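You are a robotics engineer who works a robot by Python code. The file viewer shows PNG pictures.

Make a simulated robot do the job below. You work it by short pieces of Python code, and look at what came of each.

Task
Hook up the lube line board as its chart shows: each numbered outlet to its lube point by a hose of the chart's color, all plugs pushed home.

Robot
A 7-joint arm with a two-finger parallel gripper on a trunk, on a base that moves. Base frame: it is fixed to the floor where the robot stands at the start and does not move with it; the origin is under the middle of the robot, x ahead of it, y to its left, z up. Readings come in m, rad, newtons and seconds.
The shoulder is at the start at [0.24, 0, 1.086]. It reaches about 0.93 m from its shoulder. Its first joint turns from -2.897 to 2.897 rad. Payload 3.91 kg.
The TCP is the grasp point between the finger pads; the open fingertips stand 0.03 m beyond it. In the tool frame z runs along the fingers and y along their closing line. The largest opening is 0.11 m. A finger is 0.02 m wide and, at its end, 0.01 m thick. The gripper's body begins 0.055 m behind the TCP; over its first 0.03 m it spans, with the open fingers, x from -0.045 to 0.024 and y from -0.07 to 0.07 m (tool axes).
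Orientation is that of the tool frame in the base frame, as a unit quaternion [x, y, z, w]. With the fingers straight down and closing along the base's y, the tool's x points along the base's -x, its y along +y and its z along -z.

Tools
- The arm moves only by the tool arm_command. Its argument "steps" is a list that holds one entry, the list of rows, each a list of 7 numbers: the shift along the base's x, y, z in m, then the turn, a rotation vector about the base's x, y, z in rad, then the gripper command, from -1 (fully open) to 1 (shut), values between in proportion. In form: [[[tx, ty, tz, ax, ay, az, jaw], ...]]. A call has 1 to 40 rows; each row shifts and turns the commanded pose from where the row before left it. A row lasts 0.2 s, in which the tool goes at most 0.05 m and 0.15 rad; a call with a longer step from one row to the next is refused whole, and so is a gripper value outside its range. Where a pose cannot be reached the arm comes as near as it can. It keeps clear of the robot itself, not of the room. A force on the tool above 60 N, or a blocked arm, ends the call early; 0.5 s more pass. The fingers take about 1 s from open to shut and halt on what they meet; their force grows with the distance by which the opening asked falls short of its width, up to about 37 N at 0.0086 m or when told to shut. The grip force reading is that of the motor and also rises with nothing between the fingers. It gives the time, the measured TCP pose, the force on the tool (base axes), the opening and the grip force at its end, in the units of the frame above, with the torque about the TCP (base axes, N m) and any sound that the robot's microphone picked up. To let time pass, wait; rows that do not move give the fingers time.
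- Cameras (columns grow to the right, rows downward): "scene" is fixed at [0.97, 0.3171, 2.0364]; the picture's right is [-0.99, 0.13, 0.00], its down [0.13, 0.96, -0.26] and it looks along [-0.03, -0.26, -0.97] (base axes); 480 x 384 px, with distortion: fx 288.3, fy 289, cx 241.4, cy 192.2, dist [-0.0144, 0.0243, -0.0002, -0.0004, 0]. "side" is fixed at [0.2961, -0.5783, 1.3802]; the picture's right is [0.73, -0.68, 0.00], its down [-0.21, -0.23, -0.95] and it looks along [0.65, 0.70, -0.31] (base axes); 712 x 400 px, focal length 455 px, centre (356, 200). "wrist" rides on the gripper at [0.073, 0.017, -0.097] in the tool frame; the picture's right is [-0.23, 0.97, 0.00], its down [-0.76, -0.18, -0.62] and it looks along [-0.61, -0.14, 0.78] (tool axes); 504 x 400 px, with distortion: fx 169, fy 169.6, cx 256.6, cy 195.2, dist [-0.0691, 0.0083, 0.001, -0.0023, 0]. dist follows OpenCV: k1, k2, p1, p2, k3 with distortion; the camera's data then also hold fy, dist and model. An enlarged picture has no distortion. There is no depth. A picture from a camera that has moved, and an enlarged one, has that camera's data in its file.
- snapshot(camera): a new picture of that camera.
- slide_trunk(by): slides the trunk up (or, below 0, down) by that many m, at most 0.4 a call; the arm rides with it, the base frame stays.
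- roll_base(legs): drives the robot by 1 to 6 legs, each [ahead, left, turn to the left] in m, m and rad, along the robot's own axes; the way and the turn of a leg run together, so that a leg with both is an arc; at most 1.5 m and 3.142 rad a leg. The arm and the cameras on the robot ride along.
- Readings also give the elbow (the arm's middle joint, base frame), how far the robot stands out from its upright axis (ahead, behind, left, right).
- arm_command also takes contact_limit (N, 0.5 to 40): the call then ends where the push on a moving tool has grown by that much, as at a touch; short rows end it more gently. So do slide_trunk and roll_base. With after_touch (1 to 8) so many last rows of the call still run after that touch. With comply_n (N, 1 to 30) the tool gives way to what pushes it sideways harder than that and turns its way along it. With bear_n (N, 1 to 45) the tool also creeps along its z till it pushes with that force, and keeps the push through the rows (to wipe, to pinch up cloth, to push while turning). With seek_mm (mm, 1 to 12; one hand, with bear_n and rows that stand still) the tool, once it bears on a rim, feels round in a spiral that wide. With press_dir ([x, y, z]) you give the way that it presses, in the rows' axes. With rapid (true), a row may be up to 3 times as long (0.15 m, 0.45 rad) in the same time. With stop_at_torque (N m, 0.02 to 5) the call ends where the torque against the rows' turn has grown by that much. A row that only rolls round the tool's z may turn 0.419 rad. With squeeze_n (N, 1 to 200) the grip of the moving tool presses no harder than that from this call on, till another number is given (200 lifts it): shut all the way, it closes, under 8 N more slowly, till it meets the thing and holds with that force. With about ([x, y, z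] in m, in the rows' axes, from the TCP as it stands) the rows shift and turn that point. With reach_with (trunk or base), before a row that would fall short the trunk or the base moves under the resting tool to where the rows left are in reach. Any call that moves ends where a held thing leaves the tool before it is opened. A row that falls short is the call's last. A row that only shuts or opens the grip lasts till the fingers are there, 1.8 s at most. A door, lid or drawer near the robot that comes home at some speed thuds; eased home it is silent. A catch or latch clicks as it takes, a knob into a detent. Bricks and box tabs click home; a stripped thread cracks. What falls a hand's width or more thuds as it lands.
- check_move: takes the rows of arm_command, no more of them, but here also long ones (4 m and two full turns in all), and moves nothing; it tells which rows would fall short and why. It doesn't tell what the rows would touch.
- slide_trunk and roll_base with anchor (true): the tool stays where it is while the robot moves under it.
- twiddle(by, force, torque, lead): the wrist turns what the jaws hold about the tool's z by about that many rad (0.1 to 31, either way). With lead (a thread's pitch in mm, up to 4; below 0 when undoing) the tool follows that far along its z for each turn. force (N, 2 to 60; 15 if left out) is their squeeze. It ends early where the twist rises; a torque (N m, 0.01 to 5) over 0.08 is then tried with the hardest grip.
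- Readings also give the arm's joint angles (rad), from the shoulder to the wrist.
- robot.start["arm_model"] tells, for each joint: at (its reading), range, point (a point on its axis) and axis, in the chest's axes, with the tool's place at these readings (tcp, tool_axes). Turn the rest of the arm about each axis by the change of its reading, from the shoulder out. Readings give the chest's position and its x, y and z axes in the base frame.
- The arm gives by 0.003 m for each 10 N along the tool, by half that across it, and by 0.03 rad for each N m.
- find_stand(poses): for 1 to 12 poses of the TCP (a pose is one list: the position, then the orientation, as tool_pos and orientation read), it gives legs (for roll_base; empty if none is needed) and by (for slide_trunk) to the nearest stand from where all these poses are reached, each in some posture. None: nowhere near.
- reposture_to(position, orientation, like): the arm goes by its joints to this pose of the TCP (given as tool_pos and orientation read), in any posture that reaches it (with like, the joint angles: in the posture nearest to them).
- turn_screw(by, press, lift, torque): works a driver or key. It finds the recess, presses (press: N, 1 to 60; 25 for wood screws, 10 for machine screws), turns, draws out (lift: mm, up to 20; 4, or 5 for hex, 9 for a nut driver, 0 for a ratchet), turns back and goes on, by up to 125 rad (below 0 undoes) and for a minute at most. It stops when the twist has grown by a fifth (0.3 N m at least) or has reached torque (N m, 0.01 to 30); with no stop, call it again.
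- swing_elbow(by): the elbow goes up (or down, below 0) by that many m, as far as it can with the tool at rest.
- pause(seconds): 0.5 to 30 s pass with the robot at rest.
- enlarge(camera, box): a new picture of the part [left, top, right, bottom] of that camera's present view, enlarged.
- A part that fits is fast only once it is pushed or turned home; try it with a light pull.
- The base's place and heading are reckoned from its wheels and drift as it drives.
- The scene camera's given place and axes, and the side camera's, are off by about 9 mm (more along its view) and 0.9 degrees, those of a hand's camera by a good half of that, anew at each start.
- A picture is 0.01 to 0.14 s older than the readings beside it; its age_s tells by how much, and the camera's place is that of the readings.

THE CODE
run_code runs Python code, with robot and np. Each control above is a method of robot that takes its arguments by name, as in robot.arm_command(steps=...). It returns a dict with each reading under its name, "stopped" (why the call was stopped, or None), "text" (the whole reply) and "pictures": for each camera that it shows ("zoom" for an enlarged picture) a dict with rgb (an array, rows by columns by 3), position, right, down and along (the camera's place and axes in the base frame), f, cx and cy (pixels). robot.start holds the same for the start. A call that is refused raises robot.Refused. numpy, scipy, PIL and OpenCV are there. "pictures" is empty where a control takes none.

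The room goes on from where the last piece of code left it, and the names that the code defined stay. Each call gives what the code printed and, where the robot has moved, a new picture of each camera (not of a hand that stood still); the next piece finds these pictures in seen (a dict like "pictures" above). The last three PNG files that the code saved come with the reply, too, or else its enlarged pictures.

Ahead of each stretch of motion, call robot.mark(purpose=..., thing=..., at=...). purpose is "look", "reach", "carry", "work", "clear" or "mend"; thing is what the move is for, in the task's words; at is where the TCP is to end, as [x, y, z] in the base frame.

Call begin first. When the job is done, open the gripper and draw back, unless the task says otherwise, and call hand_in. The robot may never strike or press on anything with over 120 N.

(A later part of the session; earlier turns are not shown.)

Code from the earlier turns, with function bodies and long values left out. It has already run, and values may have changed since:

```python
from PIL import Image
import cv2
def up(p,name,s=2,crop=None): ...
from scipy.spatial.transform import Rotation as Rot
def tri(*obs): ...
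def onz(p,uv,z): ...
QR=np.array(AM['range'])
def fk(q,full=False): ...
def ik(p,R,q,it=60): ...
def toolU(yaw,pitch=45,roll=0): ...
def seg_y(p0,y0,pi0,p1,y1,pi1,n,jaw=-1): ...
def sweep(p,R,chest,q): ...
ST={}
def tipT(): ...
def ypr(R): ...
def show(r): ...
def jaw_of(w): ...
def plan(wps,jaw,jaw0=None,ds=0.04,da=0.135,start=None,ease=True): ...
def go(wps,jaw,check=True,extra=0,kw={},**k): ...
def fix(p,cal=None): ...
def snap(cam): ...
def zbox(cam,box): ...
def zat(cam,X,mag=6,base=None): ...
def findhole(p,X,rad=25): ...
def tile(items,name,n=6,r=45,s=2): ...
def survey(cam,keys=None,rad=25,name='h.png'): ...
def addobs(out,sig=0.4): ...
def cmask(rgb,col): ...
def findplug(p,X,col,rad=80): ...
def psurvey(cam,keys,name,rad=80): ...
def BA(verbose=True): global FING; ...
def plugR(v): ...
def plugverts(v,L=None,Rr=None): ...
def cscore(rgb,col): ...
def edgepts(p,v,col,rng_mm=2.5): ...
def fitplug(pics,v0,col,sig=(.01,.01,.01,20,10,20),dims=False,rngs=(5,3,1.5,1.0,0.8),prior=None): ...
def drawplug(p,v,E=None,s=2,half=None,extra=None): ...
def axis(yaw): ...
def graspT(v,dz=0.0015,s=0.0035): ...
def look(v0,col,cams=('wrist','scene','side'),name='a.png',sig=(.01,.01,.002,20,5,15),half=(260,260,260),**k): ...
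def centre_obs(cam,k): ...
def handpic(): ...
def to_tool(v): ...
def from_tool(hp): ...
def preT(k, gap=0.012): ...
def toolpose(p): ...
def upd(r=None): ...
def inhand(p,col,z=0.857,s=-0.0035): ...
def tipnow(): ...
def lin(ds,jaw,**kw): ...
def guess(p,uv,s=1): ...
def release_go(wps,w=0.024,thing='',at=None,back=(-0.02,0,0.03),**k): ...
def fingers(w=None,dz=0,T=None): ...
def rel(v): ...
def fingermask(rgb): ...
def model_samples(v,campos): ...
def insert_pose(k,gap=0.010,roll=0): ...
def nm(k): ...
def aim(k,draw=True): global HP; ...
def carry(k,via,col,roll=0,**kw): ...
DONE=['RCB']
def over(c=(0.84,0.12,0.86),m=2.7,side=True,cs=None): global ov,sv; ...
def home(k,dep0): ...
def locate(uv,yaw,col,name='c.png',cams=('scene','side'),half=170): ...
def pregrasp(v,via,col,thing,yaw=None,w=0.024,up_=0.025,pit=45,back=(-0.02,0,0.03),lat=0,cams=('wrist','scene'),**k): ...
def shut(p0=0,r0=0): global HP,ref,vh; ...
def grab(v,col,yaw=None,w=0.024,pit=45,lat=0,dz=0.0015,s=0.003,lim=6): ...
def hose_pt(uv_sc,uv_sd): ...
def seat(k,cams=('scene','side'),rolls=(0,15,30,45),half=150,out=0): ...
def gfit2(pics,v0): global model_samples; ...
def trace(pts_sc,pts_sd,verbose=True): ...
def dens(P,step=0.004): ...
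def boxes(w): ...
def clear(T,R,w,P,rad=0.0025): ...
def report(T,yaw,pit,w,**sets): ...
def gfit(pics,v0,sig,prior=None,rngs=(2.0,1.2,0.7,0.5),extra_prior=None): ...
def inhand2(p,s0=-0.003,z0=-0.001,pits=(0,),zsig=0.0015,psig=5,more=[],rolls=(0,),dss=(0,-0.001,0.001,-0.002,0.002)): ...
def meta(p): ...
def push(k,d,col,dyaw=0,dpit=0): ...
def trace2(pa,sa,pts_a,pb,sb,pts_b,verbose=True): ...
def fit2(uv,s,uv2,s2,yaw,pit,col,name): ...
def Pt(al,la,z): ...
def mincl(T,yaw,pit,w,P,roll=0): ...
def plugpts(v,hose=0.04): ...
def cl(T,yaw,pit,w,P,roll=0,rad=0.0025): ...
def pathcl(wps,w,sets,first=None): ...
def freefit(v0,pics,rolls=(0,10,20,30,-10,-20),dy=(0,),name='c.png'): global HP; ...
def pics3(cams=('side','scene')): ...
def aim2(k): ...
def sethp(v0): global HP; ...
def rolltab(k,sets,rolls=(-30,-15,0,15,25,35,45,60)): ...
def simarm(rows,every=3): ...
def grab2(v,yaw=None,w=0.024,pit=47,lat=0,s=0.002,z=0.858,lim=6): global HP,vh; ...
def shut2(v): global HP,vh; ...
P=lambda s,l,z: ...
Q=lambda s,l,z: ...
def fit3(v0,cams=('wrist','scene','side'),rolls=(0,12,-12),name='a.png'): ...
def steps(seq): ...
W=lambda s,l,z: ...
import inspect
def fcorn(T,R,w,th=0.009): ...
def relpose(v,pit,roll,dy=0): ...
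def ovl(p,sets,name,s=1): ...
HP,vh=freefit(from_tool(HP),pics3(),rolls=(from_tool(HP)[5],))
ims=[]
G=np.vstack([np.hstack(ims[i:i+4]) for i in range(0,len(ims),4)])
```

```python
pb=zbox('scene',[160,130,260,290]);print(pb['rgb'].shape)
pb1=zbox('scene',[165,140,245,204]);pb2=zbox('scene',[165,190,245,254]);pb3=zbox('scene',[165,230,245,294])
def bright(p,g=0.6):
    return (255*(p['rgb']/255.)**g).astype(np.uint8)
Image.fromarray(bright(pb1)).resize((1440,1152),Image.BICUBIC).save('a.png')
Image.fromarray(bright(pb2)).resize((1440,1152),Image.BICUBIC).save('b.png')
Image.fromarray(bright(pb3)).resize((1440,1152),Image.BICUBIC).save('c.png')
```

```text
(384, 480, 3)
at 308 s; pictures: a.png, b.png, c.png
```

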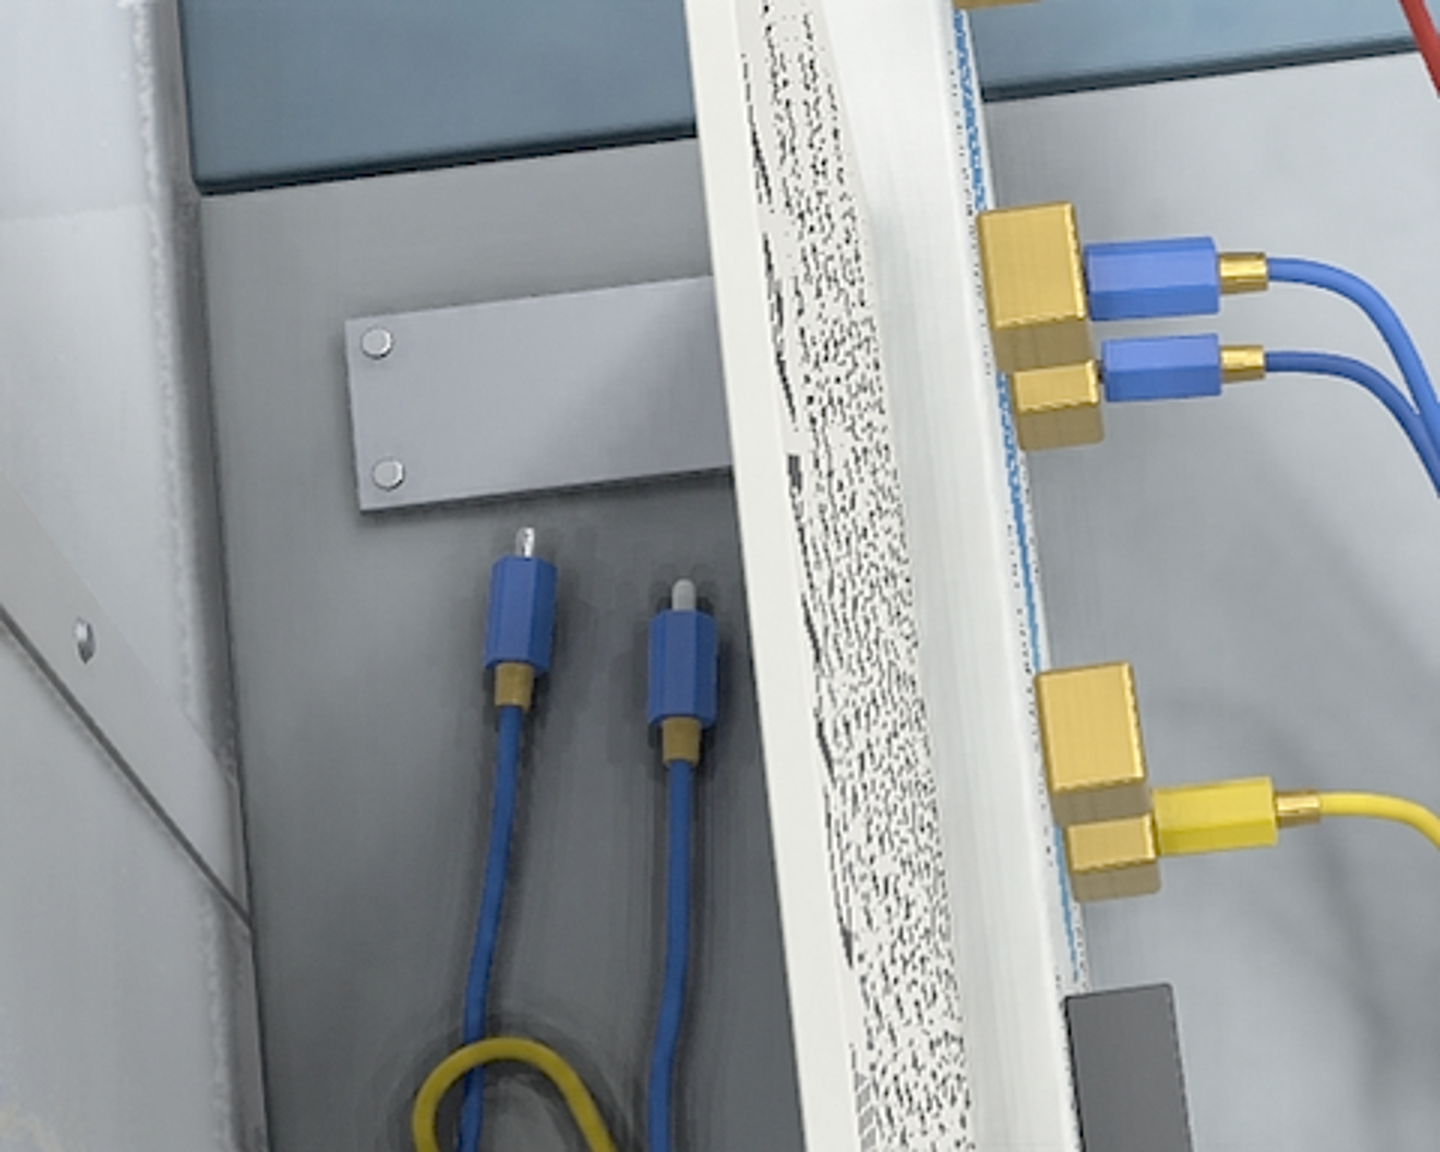

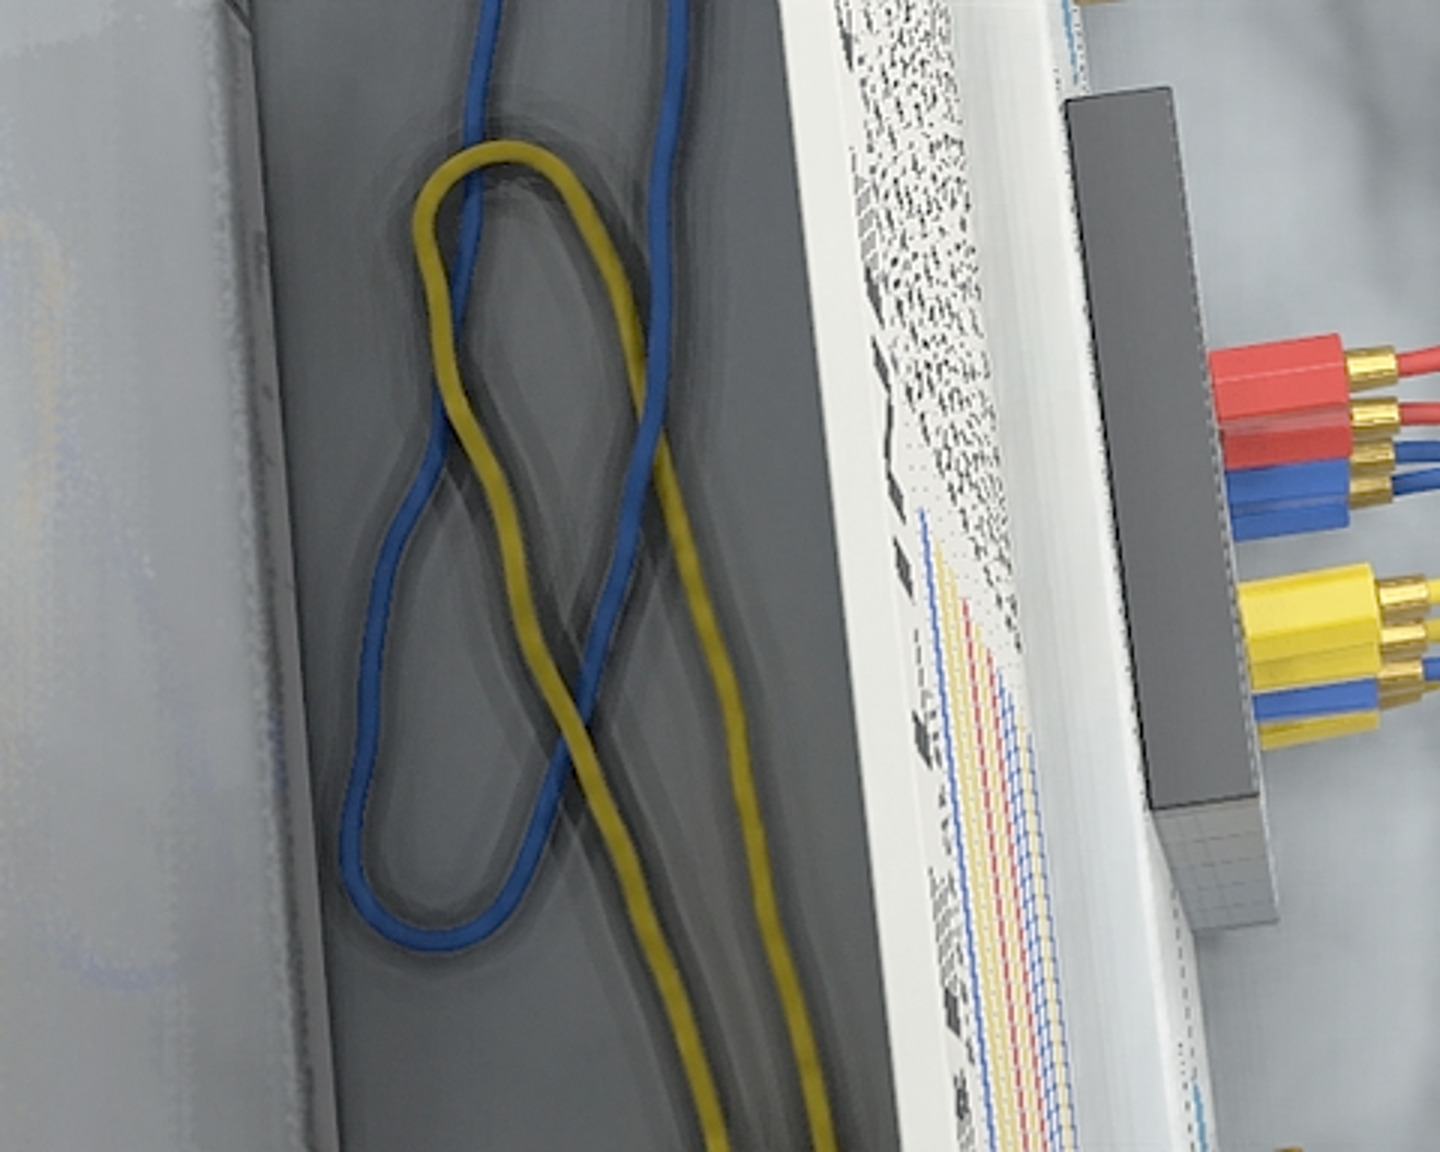

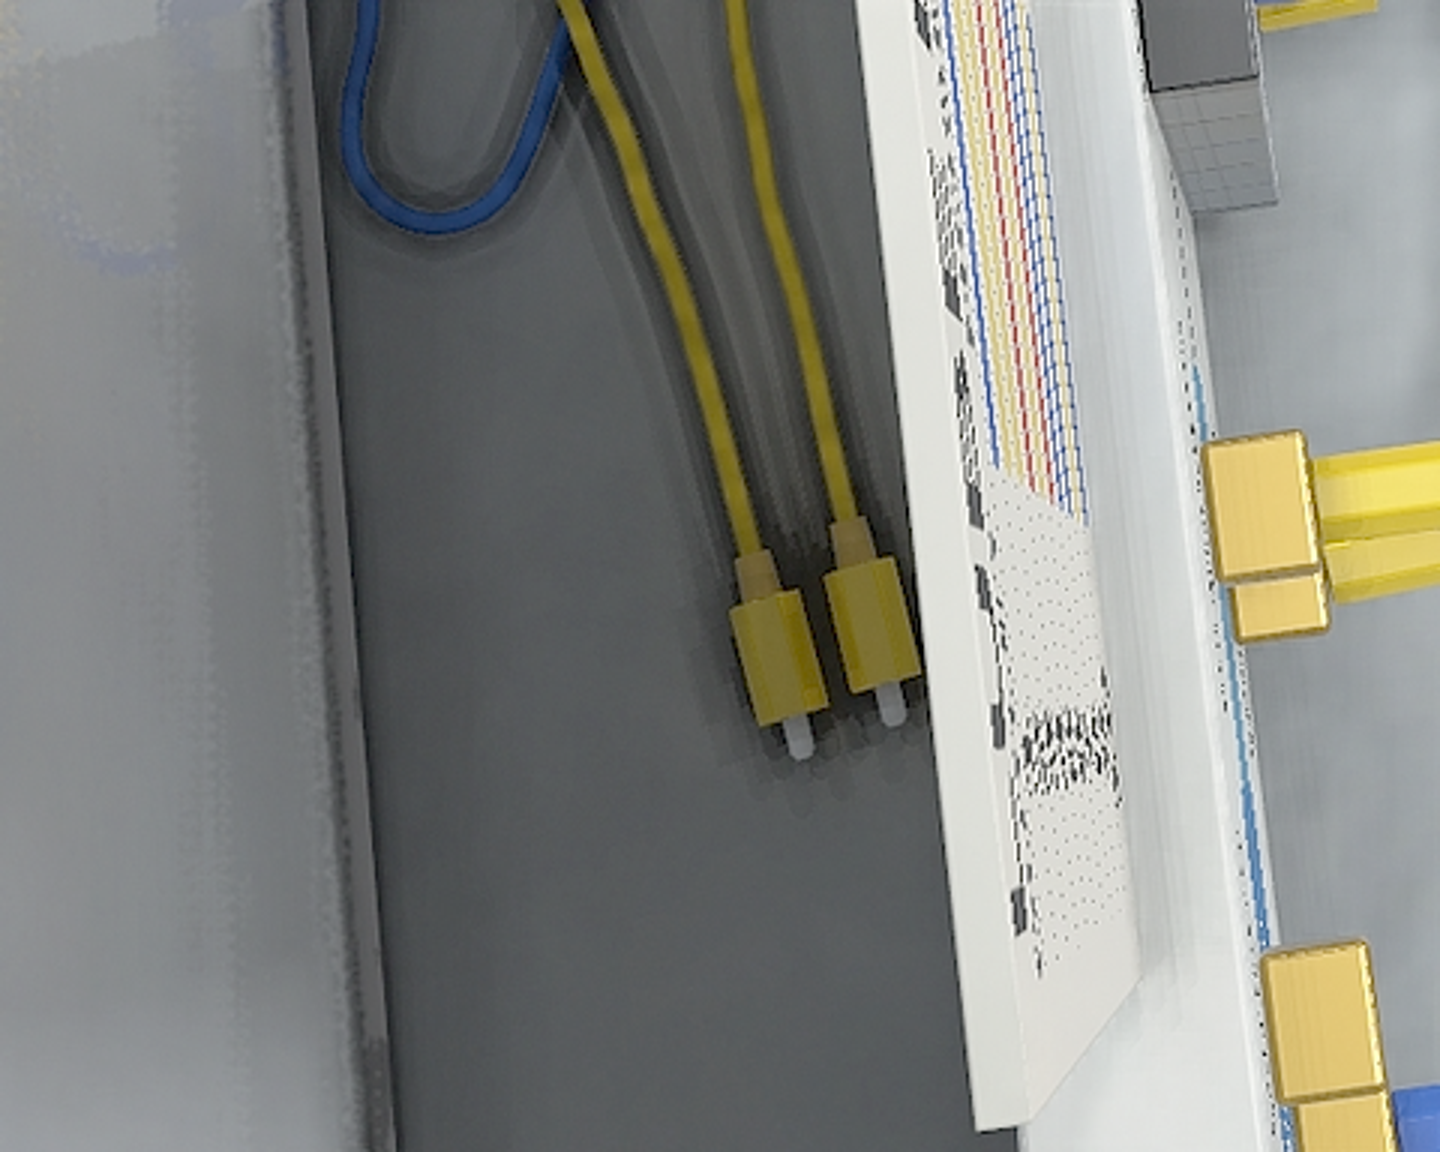

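```python
pe=zbox('scene',[150,0,310,128]);Image.fromarray(bright(pe,0.8)).resize((1440,1152),Image.BICUBIC).save('a.png')
pf=zbox('side',[460,160,712,400]);up(pf,'b.png',2.5)
am=robot.start['arm_model'];print(am)
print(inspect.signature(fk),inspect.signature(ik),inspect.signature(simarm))
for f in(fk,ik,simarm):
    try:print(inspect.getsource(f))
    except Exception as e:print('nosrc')
```

```text
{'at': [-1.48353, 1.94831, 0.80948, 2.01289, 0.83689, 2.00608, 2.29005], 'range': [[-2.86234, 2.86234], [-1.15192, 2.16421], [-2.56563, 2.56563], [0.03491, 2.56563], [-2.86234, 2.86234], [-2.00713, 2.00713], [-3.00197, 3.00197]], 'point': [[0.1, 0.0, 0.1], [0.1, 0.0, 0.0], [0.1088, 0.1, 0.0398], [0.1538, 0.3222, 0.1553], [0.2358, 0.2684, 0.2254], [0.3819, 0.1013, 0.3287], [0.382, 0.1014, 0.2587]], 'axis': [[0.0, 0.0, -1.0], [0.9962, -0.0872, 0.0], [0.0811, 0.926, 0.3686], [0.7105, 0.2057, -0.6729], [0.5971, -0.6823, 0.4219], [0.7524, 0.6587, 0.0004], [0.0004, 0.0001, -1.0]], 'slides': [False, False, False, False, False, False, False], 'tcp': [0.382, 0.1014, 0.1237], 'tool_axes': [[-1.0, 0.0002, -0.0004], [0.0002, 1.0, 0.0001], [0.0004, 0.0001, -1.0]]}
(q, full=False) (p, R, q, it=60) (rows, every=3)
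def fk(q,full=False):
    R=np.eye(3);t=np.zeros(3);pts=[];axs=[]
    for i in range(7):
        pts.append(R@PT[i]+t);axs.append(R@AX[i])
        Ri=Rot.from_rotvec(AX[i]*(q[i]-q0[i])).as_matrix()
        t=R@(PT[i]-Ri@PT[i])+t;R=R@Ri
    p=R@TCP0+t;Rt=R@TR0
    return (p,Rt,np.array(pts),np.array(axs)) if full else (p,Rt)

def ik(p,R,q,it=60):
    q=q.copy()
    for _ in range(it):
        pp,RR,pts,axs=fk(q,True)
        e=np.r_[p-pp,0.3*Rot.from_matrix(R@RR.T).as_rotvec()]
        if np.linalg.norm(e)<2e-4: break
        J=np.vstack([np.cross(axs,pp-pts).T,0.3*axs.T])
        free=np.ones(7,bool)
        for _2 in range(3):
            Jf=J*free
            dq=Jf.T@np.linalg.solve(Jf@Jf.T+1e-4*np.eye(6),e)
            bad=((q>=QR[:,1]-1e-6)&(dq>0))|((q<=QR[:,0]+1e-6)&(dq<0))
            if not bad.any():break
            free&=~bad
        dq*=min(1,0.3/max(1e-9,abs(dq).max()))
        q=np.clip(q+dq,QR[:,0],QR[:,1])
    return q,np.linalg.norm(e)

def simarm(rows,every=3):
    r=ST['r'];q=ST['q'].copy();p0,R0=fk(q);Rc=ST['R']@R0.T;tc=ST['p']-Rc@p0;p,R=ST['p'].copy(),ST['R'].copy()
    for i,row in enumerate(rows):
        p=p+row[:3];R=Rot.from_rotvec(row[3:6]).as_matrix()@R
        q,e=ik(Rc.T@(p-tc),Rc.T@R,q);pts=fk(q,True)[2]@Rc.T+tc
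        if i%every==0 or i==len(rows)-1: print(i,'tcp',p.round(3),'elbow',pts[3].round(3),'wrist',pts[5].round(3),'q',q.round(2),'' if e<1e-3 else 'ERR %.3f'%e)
at 308 s; pictures: a.png, b.png
```

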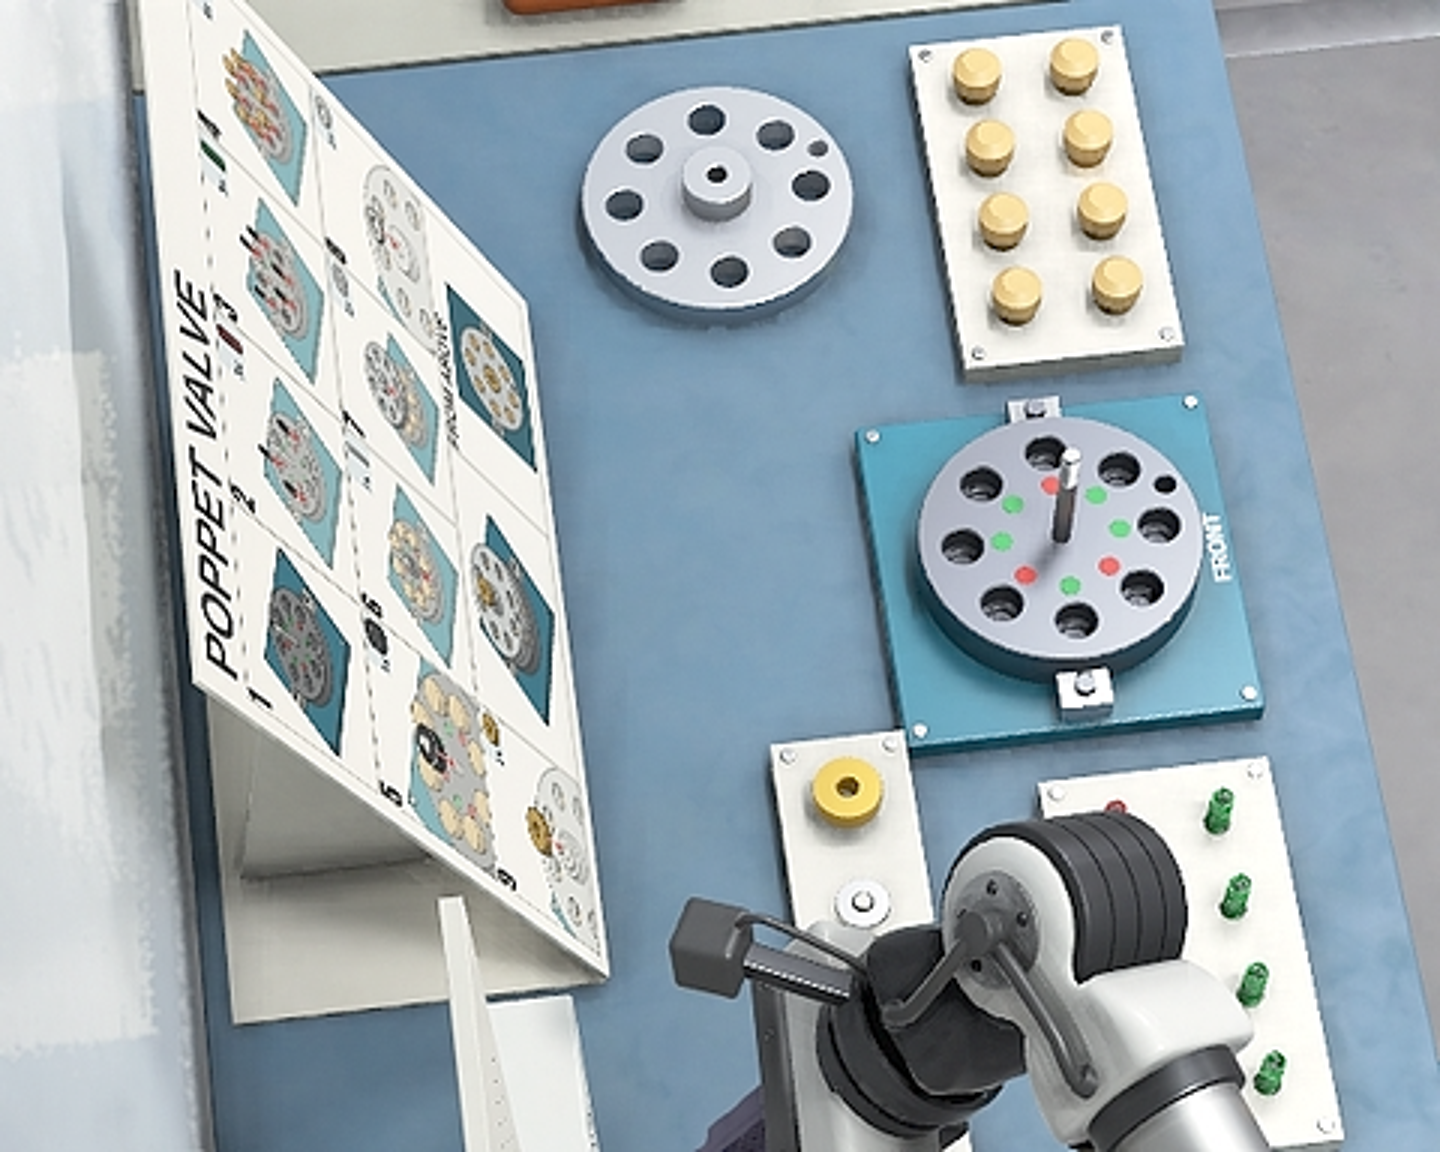

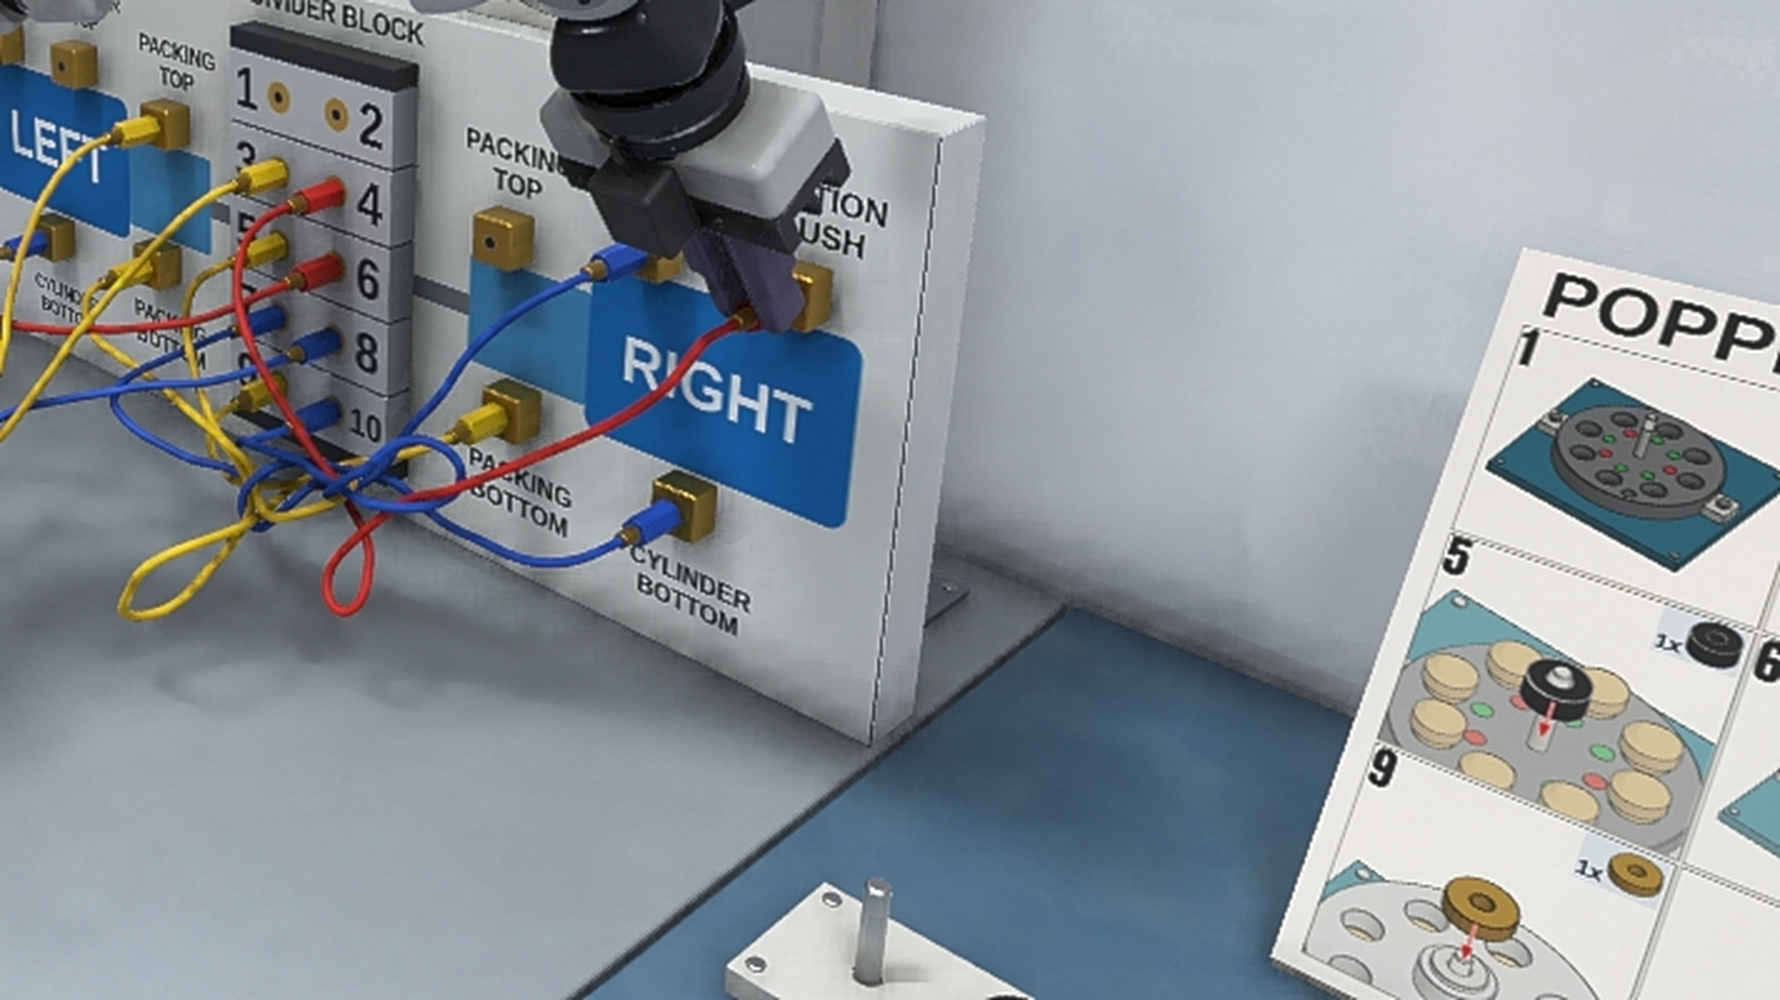

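```python
fe,ff=fix(pe),fix(pf)
def T2(a,b): return tri((fe,np.array(a)/3),(ff,np.array(b)/2.5))
for n,a,b in[('board top front',(572,997),(941,138)),('easel top left',(192,685),(1522,250)),('easel bot left',(608,975),(1272,960))]:
    X,e=T2(a,b);print(n,X.round(4),e)
for n,b,z in[('board bot front',(868,744),0.85),('board bot back',(914,712),0.85),('table back',(1068,605),0.85),('board top back',(985,116),1.15),('board top front',(941,138),1.15),('plate corner',(968,592),0.854),('pin base',(868,975),0.862)]:
    print(n,onz(ff,np.array(b)/2.5,z).round(4))
f1,f2,f3=fix(pb1),fix(pb2),fix(pb3)
for n,f_,u,z in[('plate a',f1,(346,320),0.854),('plate b',f1,(360,510),0.854),('plate c',f1,(733,465),0.854),('table back',f1,(200,198),0.85),('table back2',f3,(398,1140),0.85),('wallside',f1,(170,198),0.85),('chart R back',fe,(438,897),1.452),('chart R front',fe,(461,896),1.452),('easel base back',fe,(233,1022),0.855),('easel top right',fe,(135,-100),1.14)]:
    print(n,onz(f_,np.array(u)/3,z).round(4))
def plug_from(f_,a,b,z=0.857):
    A=onz(f_,np.array(a)/3,z);B=onz(f_,np.array(b)/3,z);d=A-B
    return np.r_[(A+B)/2,np.degrees(np.arctan2(d[1],d[0])),0,0]
BF=plug_from(f1,(524,562),(516,670));BN=plug_from(f1,(684,613),(681,724));YF=plug_from(f3,(793,716),(766,598));YN=plug_from(f3,(887,682),(857,564))
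for v in(BF,BN,YF,YN):print(v.round(4))
hbf=np.array([onz(f1,np.array(u)/3,0.855) for u in[(512,710),(505,790),(492,890),(480,980),(472,1060)]]);hbn=np.array([onz(f1,np.array(u)/3,0.855) for u in[(680,765),(680,870),(675,980),(662,1070),(658,1150)]])
print(hbf.round(4),hbn.round(4))
print(onz(f2,np.array((505,152))/3,0.858).round(3),onz(f2,np.array((440,940))/3,0.853).round(3))
r=ST['r'];print({k:v for k,v in r.items() if k not in('pictures','text')})
```

```text
board top front [ 1.0035 -0.2128  1.1487] [0.0005, 0.0005]
easel top left [ 1.1451 -0.3941  1.1144] [0.0002, 0.0002]
easel bot left [ 0.9935 -0.3975  0.8554] [0.0003, 0.0003]
board bot front [ 1.0087 -0.2101  0.85  ]
board bot back [ 1.0479 -0.2113  0.85  ]
table back [ 1.1966 -0.2159  0.85  ]
board top back [ 1.0442 -0.2111  1.15  ]
board top front [ 1.0007 -0.2148  1.15  ]
plate corner [ 1.1628 -0.1765  0.854 ]
pin base [ 0.8612 -0.2977  0.862 ]
plate a [ 1.1626 -0.1769  0.854 ]
plate b [ 1.1627 -0.1278  0.854 ]
plate c [ 1.0728 -0.1283  0.854 ]
table back [ 1.1964 -0.2147  0.85  ]
table back2 [1.1925 0.3838 0.85  ]
wallside [ 1.2037 -0.2156  0.85  ]
chart R back [ 1.0239 -0.0633  1.452 ]
chart R front [ 1.0181 -0.0629  1.452 ]
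easel base back [ 1.1848 -0.3945  0.855 ]
easel top right [ 1.141  -0.7745  1.14  ]
[  1.1263  -0.0954   0.857  -98.6242   0.       0.    ]
[  1.089   -0.0776   0.857  -96.5235   0.       0.    ]
[ 1.1006  0.2933  0.857  97.8737  0.      0.    ]
[ 1.0797  0.2886  0.857  99.0064  0.      0.    ]
[[ 1.1303 -0.0729  0.855 ]
 [ 1.1336 -0.0533  0.855 ]
 [ 1.1386 -0.0292  0.855 ]
 [ 1.1431 -0.0077  0.855 ]
 [ 1.1464  0.0113  0.855 ]] [[ 1.0919 -0.0544  0.855 ]
 [ 1.0942 -0.0287  0.855 ]
 [ 1.0977 -0.0022  0.855 ]
 [ 1.1026  0.019   0.855 ]
 [ 1.1052  0.038   0.855 ]]
[1.138 0.011 0.858] [1.168 0.189 0.853]
{'stopped': None, 'time': 308.3, 'tool_pos': [0.9508, -0.1572, 1.0893], 'orientation': [0.955, -0.009, 0.298, 0.003], 'contact_force': [3.0, 1.7, 2.4], 'mean force': [2.06, 1.62, 2.18], 'moment': [0.09, -0.14, 0.08], 'width': 0.0124, 'grip_force': 37.2, 'joint angles': [-0.358, 1.873, 1.445, 1.529, 1.829, 1.468, -1.176], 'elbow': [0.6732, 0.1652, 1.2005], "joints allow a turn about the tool's z of": [4.189, -2.269], 'trunk travel left (down, up)': [-0.603, 0.079], 'robot x, y, heading': [0.107, 0.0811, 0.006], 'stands out': [0.872, 0.34, 0.34, 0.34], 'chest position': [0.2442, 0.0755, 1.0887], 'chest axes': [[1.0, 0.0035, 0.0], [-0.0035, 1.0, -0.0002], [0.0, 0.0002, 1.0]]}
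at 308 s; pictures: none, as the robot has not moved
```

```python
pg=zbox('scene',[280,0,480,290]);Image.fromarray(bright(pg,0.8)).resize((1440,1152),Image.BICUBIC).save('a.png')
ph=zbox('scene',[300,130,480,274]);Image.fromarray(bright(ph,0.7)).resize((1440,1152),Image.BICUBIC).save('b.png')
print(pg['f'],pg['cx'],pg['cy'])
```

```text
382.0 161.4 254.3
at 308 s; pictures: a.png, b.png
```

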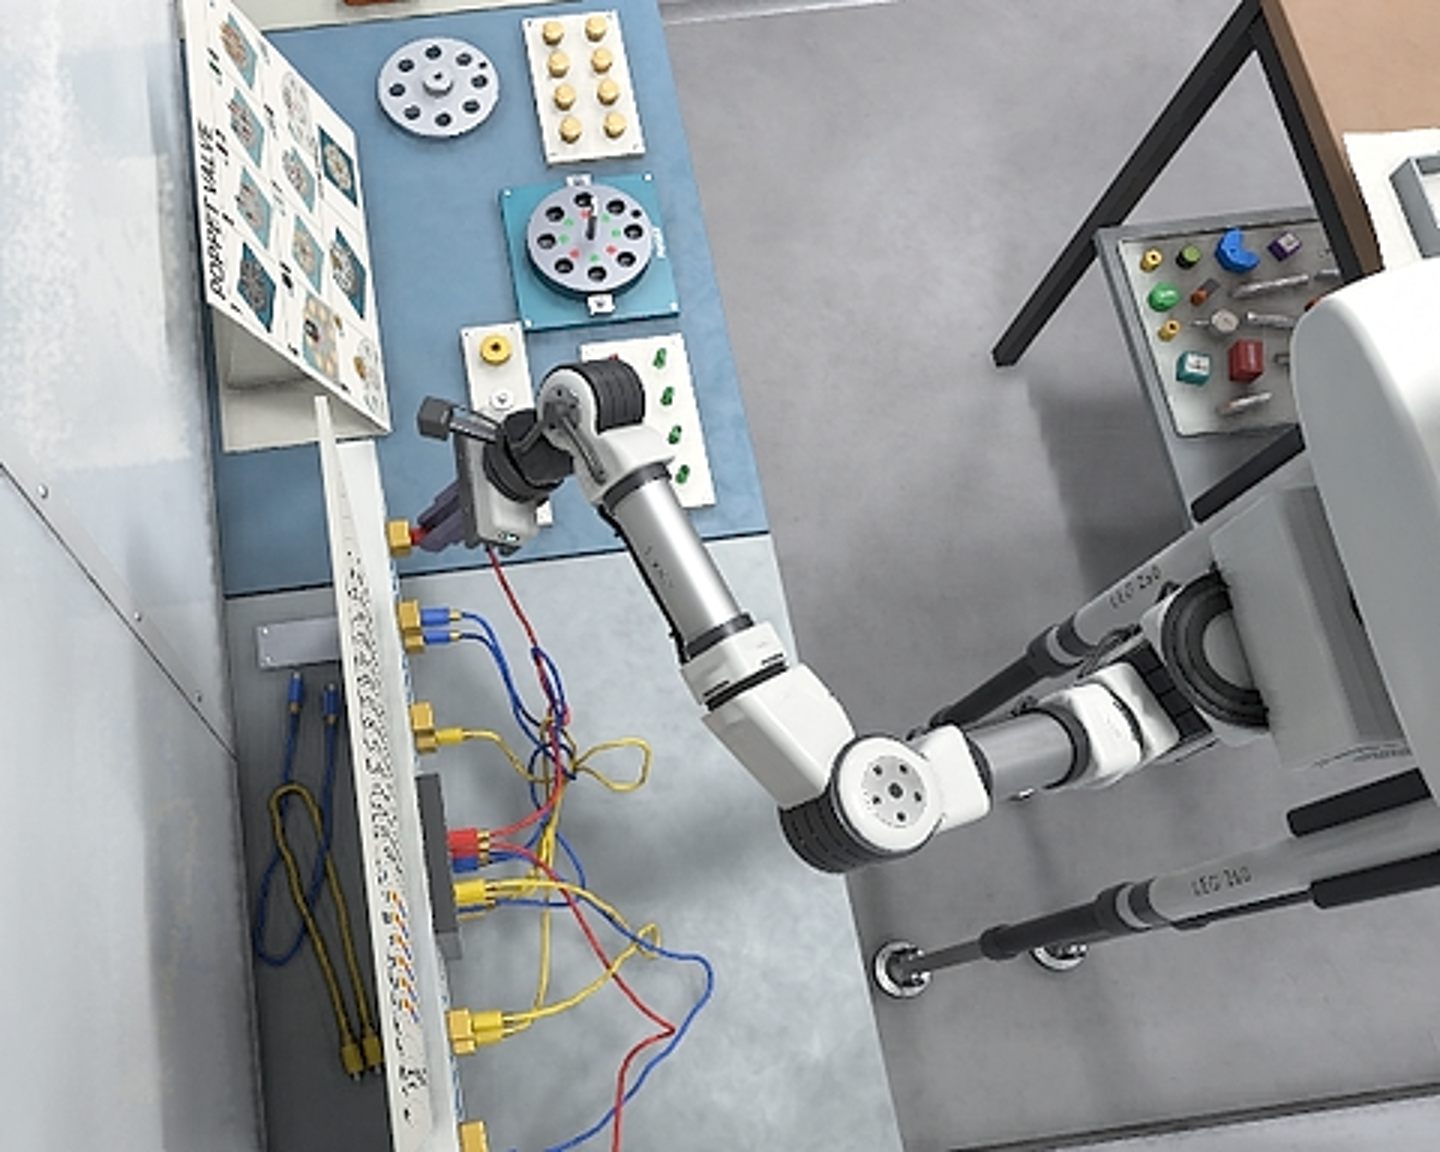

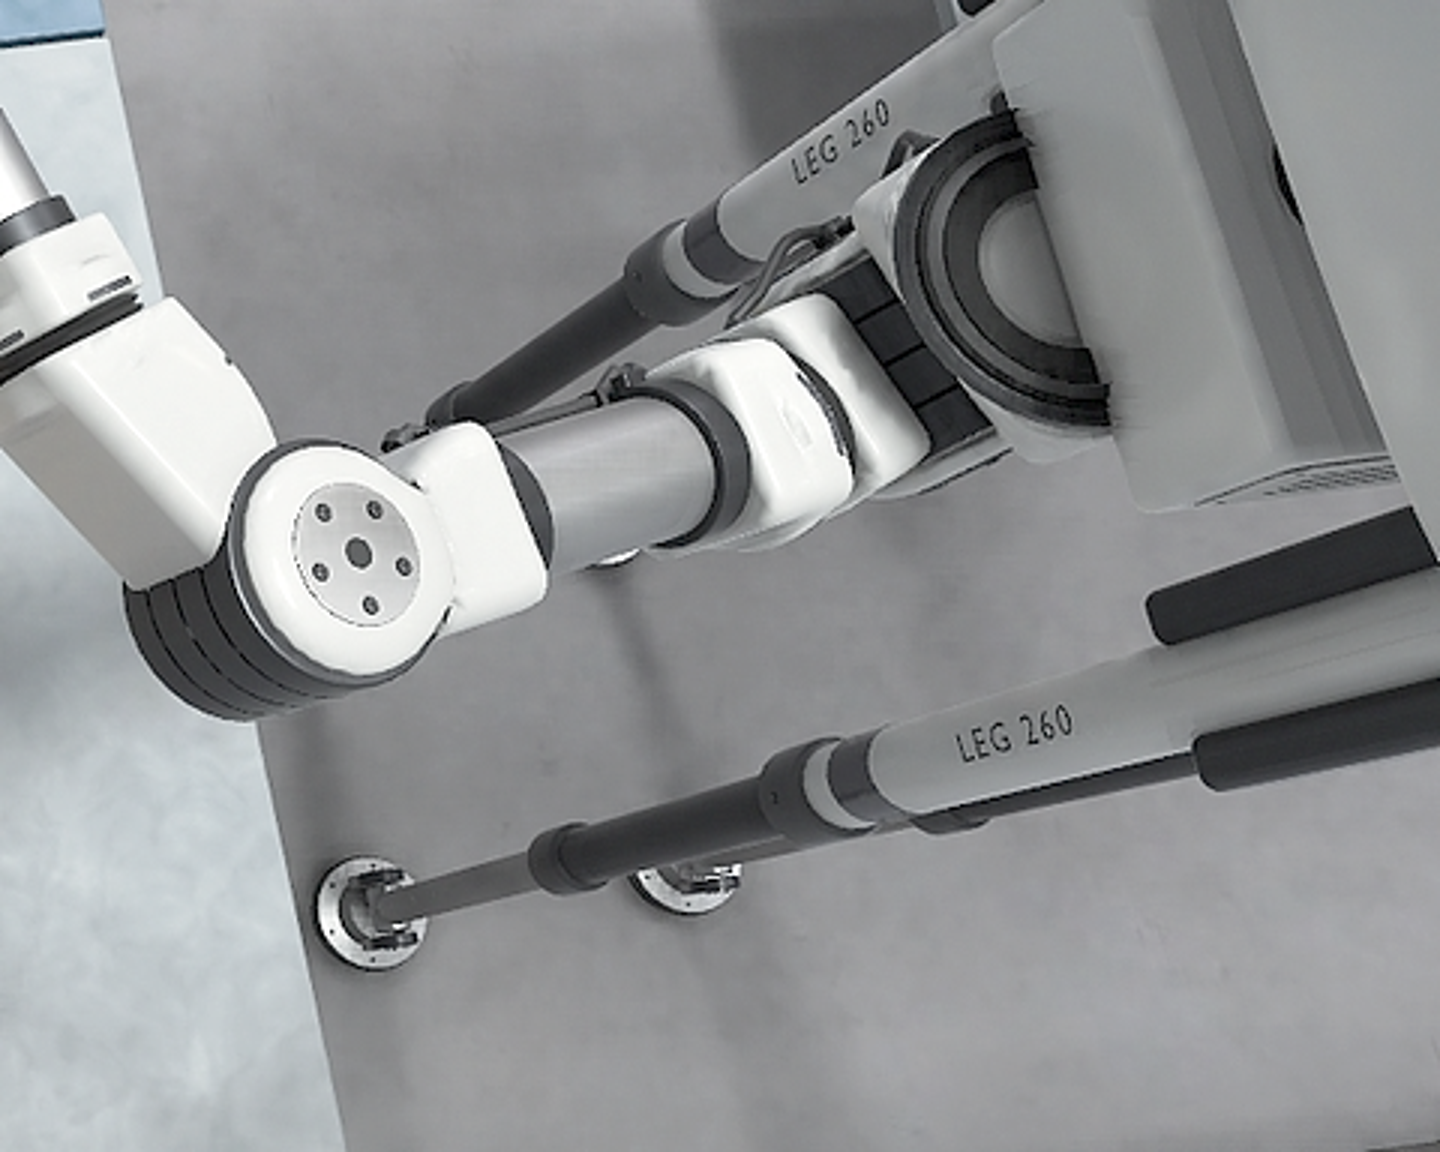

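```python
fg,fh=fix(pg),fix(ph)
print('feet',onz(fh,np.array((372,912))/3,0.01).round(3),onz(fh,np.array((685,858))/3,0.01).round(3),'table leg behind',onz(fg,np.array((1003,360))/3,0).round(3),'shelf corner',[onz(fg,np.array((1100,230))/3,z).round(3) for z in(0.2,0.3)],'top',onz(fg,np.array((1345,135))/3,0.85).round(3))
print('blue table front',onz(fg,np.array((768,532))/3,0.85).round(3),onz(fg,np.array((660,10))/3,0.85).round(3))
from scipy.optimize import minimize
def sdbox(P,lo,hi):
    lo=np.array(lo);hi=np.array(hi);q=np.abs(P-(lo+hi)/2)-(hi-lo)/2
    return np.linalg.norm(np.maximum(q,0),axis=1)+np.minimum(q.max(1),0)
def obst(P):
    nE=np.array([-0.863,0,0.505])
    q=np.c_[(P-np.array([0.9935,0,0.8554]))@nE,P[:,1]+0.394,P[:,2]-1.115]
    return dict(board=sdbox(P,(1.004,-0.213,0.8),(1.046,0.507,1.15)),chart=sdbox(P,(1.017,-0.065,1.1),(1.026,0.36,1.453)),wall=1.198-P[:,0],
      easel=np.linalg.norm(np.maximum(q,0),axis=1)+np.minimum(q.max(1),0),fixt=sdbox(P,(0.6,-0.6,0.8),(0.89,-0.26,0.93)),
      plugs=np.minimum(sdbox(P,(0.9,-0.172,1.02),(1.01,0.5,1.08)),sdbox(P,(0.85,-0.13,0.88),(1.01,0.5,1.06))))
def handpts(w):
    out=[]
    for n,b in boxes(w).items():
        if n=='wrist':continue
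        g=[np.linspace(a,c,3) for a,c in b];out+=[(x,y,z) for x in g[0] for y in g[1] for z in g[2]]
    return np.array(out)
def armsph(q,chest,hd,w=0.06):
    Rc=Rot.from_rotvec([0,0,hd]).as_matrix();p,R,pts,axs=fk(q,True);p=Rc@p+chest;R=Rc@R;pts=pts@Rc.T+chest;axs=axs@Rc.T
    S=[];N=[]
    def add(P_,r,n):
        for x in np.atleast_2d(P_):S.append(np.r_[x,r]);N.append(n)
    L=lambda a,b,n:np.linspace(a,b,n)
    add(L(pts[1],pts[3],7),0.055,'upper');add([pts[3]+axs[3]*s for s in(-0.025,0.025)],0.062,'elbow')
    u=(pts[5]-pts[4])/np.linalg.norm(pts[5]-pts[4])
    add(L(pts[3],pts[4]+u*0.04,4),0.056,'fore0');add(L(pts[4],pts[5]-u*0.09,8),0.040,'tube');add([pts[5]-u*s for s in(0.075,0.05)],0.05,'bracket')
    add([pts[5]+axs[5]*s for s in(-0.025,0,0.025)],0.047,'wrist');add([p-R[:,2]*s for s in(0.11,0.135,0.16)],0.04,'flange')
    add(handpts(w)@R.T+p,0,'hand')
    return np.array(S),N,p,R,pts
def armclear(q,chest,hd,w=0.06,all=False):
    S,N,p,R,pts=armsph(q,chest,hd,w);o=obst(S[:,:3]);res={k:((v-S[:,3]).min(),N[int((v-S[:,3]).argmin())]) for k,v in o.items()}
    return res if all else min((v[0],k,v[1]) for k,v in res.items())
r=ST['r'];print(armclear(ST['q'],np.array(r['chest position']),r['robot x, y, heading'][2],0.013,True))
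rng=np.random.default_rng(0)
def sols(T,R,chest,hd,n=14,seeds=None):
    Rc=Rot.from_rotvec([0,0,hd]).as_matrix();p=T-0.03*R[:,2];out=[]
    for i in range(n):
        q=ST['q']+rng.normal(0,0.7,7) if seeds is None else seeds[i%len(seeds)]+rng.normal(0,0.3,7)
        q,e=ik(Rc.T@(p-chest),Rc.T@R,np.clip(q,QR[:,0],QR[:,1]))
        if e<1e-3: out.append(q)
    return out
import time;t0=time.time()
for Ty in(-0.032,):
  for by in(-0.25,-0.4,-0.55):
    for pit in(45,55,60):
      chest=np.array([0.21+0.137,by,1.13]);R=toolU(86,pit);T=np.array([1.118,Ty,0.859])
      ss=sols(T,R,chest,0)
      if ss:
        b=max(ss,key=lambda q:armclear(q,chest,0)[0]);c=armclear(b,chest,0);print(Ty,by,pit,len(ss),round(c[0]*1000),c[1:],b.round(2))
      else: print(Ty,by,pit,'none')
print(time.time()-t0)
```

```text
feet [0.228 0.244 0.01 ] [-0.053  0.232  0.01 ] table leg behind [-0.24  -0.925  0.   ] shelf corner [array([-0.368, -1.055,  0.2  ]), array([-0.295, -0.98 ,  0.3  ])] top [-0.233 -0.668  0.85 ]
blue table front [ 0.583 -0.222  0.85 ] [ 0.586 -0.964  0.85 ]
{'board': (np.float64(0.026462347868431157), 'hand'), 'chart': (np.float64(0.08472174259231524), 'hand'), 'wall': (np.float64(0.211972675383575), 'hand'), 'easel': (np.float64(0.25231901609181767), 'hand'), 'fixt': (np.float64(0.17059114927027802), 'hand'), 'plugs': (np.float64(-0.021067544872917177), 'hand')}
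-0.032 -0.25 45 13 -30 ('board', 'bracket') [ 0.4   1.28 -1.35  0.97 -1.25  1.16 -1.11]
-0.032 -0.25 55 11 -51 ('board', 'bracket') [-0.3   1.77  2.56  0.95 -1.48 -1.38  0.98]
-0.032 -0.25 60 12 -45 ('board', 'bracket') [-0.28  1.73  2.56  0.93  1.74  1.44 -2.2 ]
-0.032 -0.4 45 14 -31 ('board', 'bracket') [-0.08  1.72 -2.51  0.73  0.19  0.84 -1.49]
-0.032 -0.4 55 13 -39 ('board', 'bracket') [-0.49  1.68  2.49  0.77  1.79  1.25 -1.95]
-0.032 -0.4 60 12 -28 ('board', 'bracket') [-0.46  1.67  2.56  0.77  1.82  1.26 -2.01]
-0.032 -0.55 45 none
-0.032 -0.55 55 none
-0.032 -0.55 60 none
1.0693697929382324
at 308 s; pictures: none, as the robot has not moved
```

```python
from scipy.optimize import least_squares
def chest_of(b): return np.array([b[0]+0.137*np.cos(b[2]),b[1]+0.137*np.sin(b[2]),b[3]])
def optpose(T,yaw0,q0_,b0,w,bx=0.22,yawtol=12,rolltol=6,pmax=60,fixb=False,mar=0.06):
    def f(x):
        q=x[:7];b=x[7:];S,N,p,R,pts=armsph(q,chest_of(b),b[2],w);o=obst(S[:,:3]);d=np.concatenate([v-S[:,3] for v in o.values()])
        return -(-np.log(np.exp(-d/0.004).sum())*0.004)*10
    def pose(x):
        b=x[7:];Rc=Rot.from_rotvec([0,0,b[2]]).as_matrix();p,R=fk(x[:7]);R=Rc@R;return Rc@p+chest_of(b)+0.03*R[:,2],R
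    def ceq(x): return (pose(x)[0]-T)*10
    def cin(x):
        R=pose(x)[1];y=ypr(R);dy=(y[0]-yaw0+180)%360-180
        return np.array([yawtol-dy,yawtol+dy,rolltol-y[2],rolltol+y[2],pmax-y[1],y[1]+pmax])/50
    bn=[(a+mar,c-mar) for a,c in QR]+([(0.0,bx),(-0.75,0.1),(-0.7,0.7),(0.95,1.16)] if not fixb else [(v,v) for v in b0])
    bn[3]=(0.35,QR[3,1]-mar)
    o=minimize(f,np.r_[q0_,b0],method='SLSQP',bounds=bn,constraints=[dict(type='eq',fun=ceq),dict(type='ineq',fun=cin)],options=dict(maxiter=60,ftol=1e-5))
    x=o.x;ok=np.linalg.norm(ceq(x))<0.01
    return ok,x,armclear(x[:7],chest_of(x[7:]),x[9],w),ypr(pose(x)[1])
t0=time.time()
for Ty,Tx,w in((-0.032,1.118,0.065),(-0.095,1.126,0.03)):
  for name,seed in(('same',[-0.4,1.7,1.5,0.9,1.8,1.5,-2.5]),('same2',[-0.1,1.8,1.9,0.9,1.5,1.4,-2.5]),('flip',[0.4,1.28,-1.35,0.97,-1.25,1.16,-1.11])):
    ok,x,c,y=optpose(np.array([Tx,Ty,0.859]),85,np.array(seed),np.array([0.2,-0.35,0,1.1]),w)
    print(Ty,name,ok,round(c[0]*1000),c[1:],'q',x[:7].round(2),'base',x[7:].round(3),'ypr',y.round(0))
print(time.time()-t0)
```

```text
-0.032 same True -59 ('board', 'bracket') q [-0.5   1.51  1.56  0.63  1.38  1.4  -1.66] base [ 0.182 -0.23   0.135  1.122] ypr [ 97. -14.  -6.]
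-0.032 same2 True -59 ('board', 'bracket') q [-0.18  1.74  2.09  0.41  1.22  1.4  -1.46] base [ 0.148 -0.248  0.176  1.04 ] ypr [82. 12. -6.]
-0.032 flip True 15 ('board', 'bracket') q [ 0.1   1.59 -1.9   0.75 -0.24  0.97 -1.48] base [ 0.22  -0.412 -0.     1.047] ypr [93. 60. -1.]
-0.095 same True 22 ('board', 'hand') q [-0.43  1.72  2.51  0.53  1.76  1.27 -1.76] base [ 0.202 -0.522  0.035  1.026] ypr [88. 60. -1.]
-0.095 same2 True -50 ('board', 'tube') q [-0.19  1.6   1.81  0.35  1.19  1.52 -1.56] base [ 0.18  -0.211  0.143  1.099] ypr [89. -8. -0.]
-0.095 flip True 22 ('board', 'hand') q [ 0.29  1.33 -1.59  0.35 -0.55  1.29 -1.71] base [ 0.181 -0.295  0.079  1.151] ypr [88. 60. -1.]
5.965178728103638
at 308 s; pictures: none, as the robot has not moved
```

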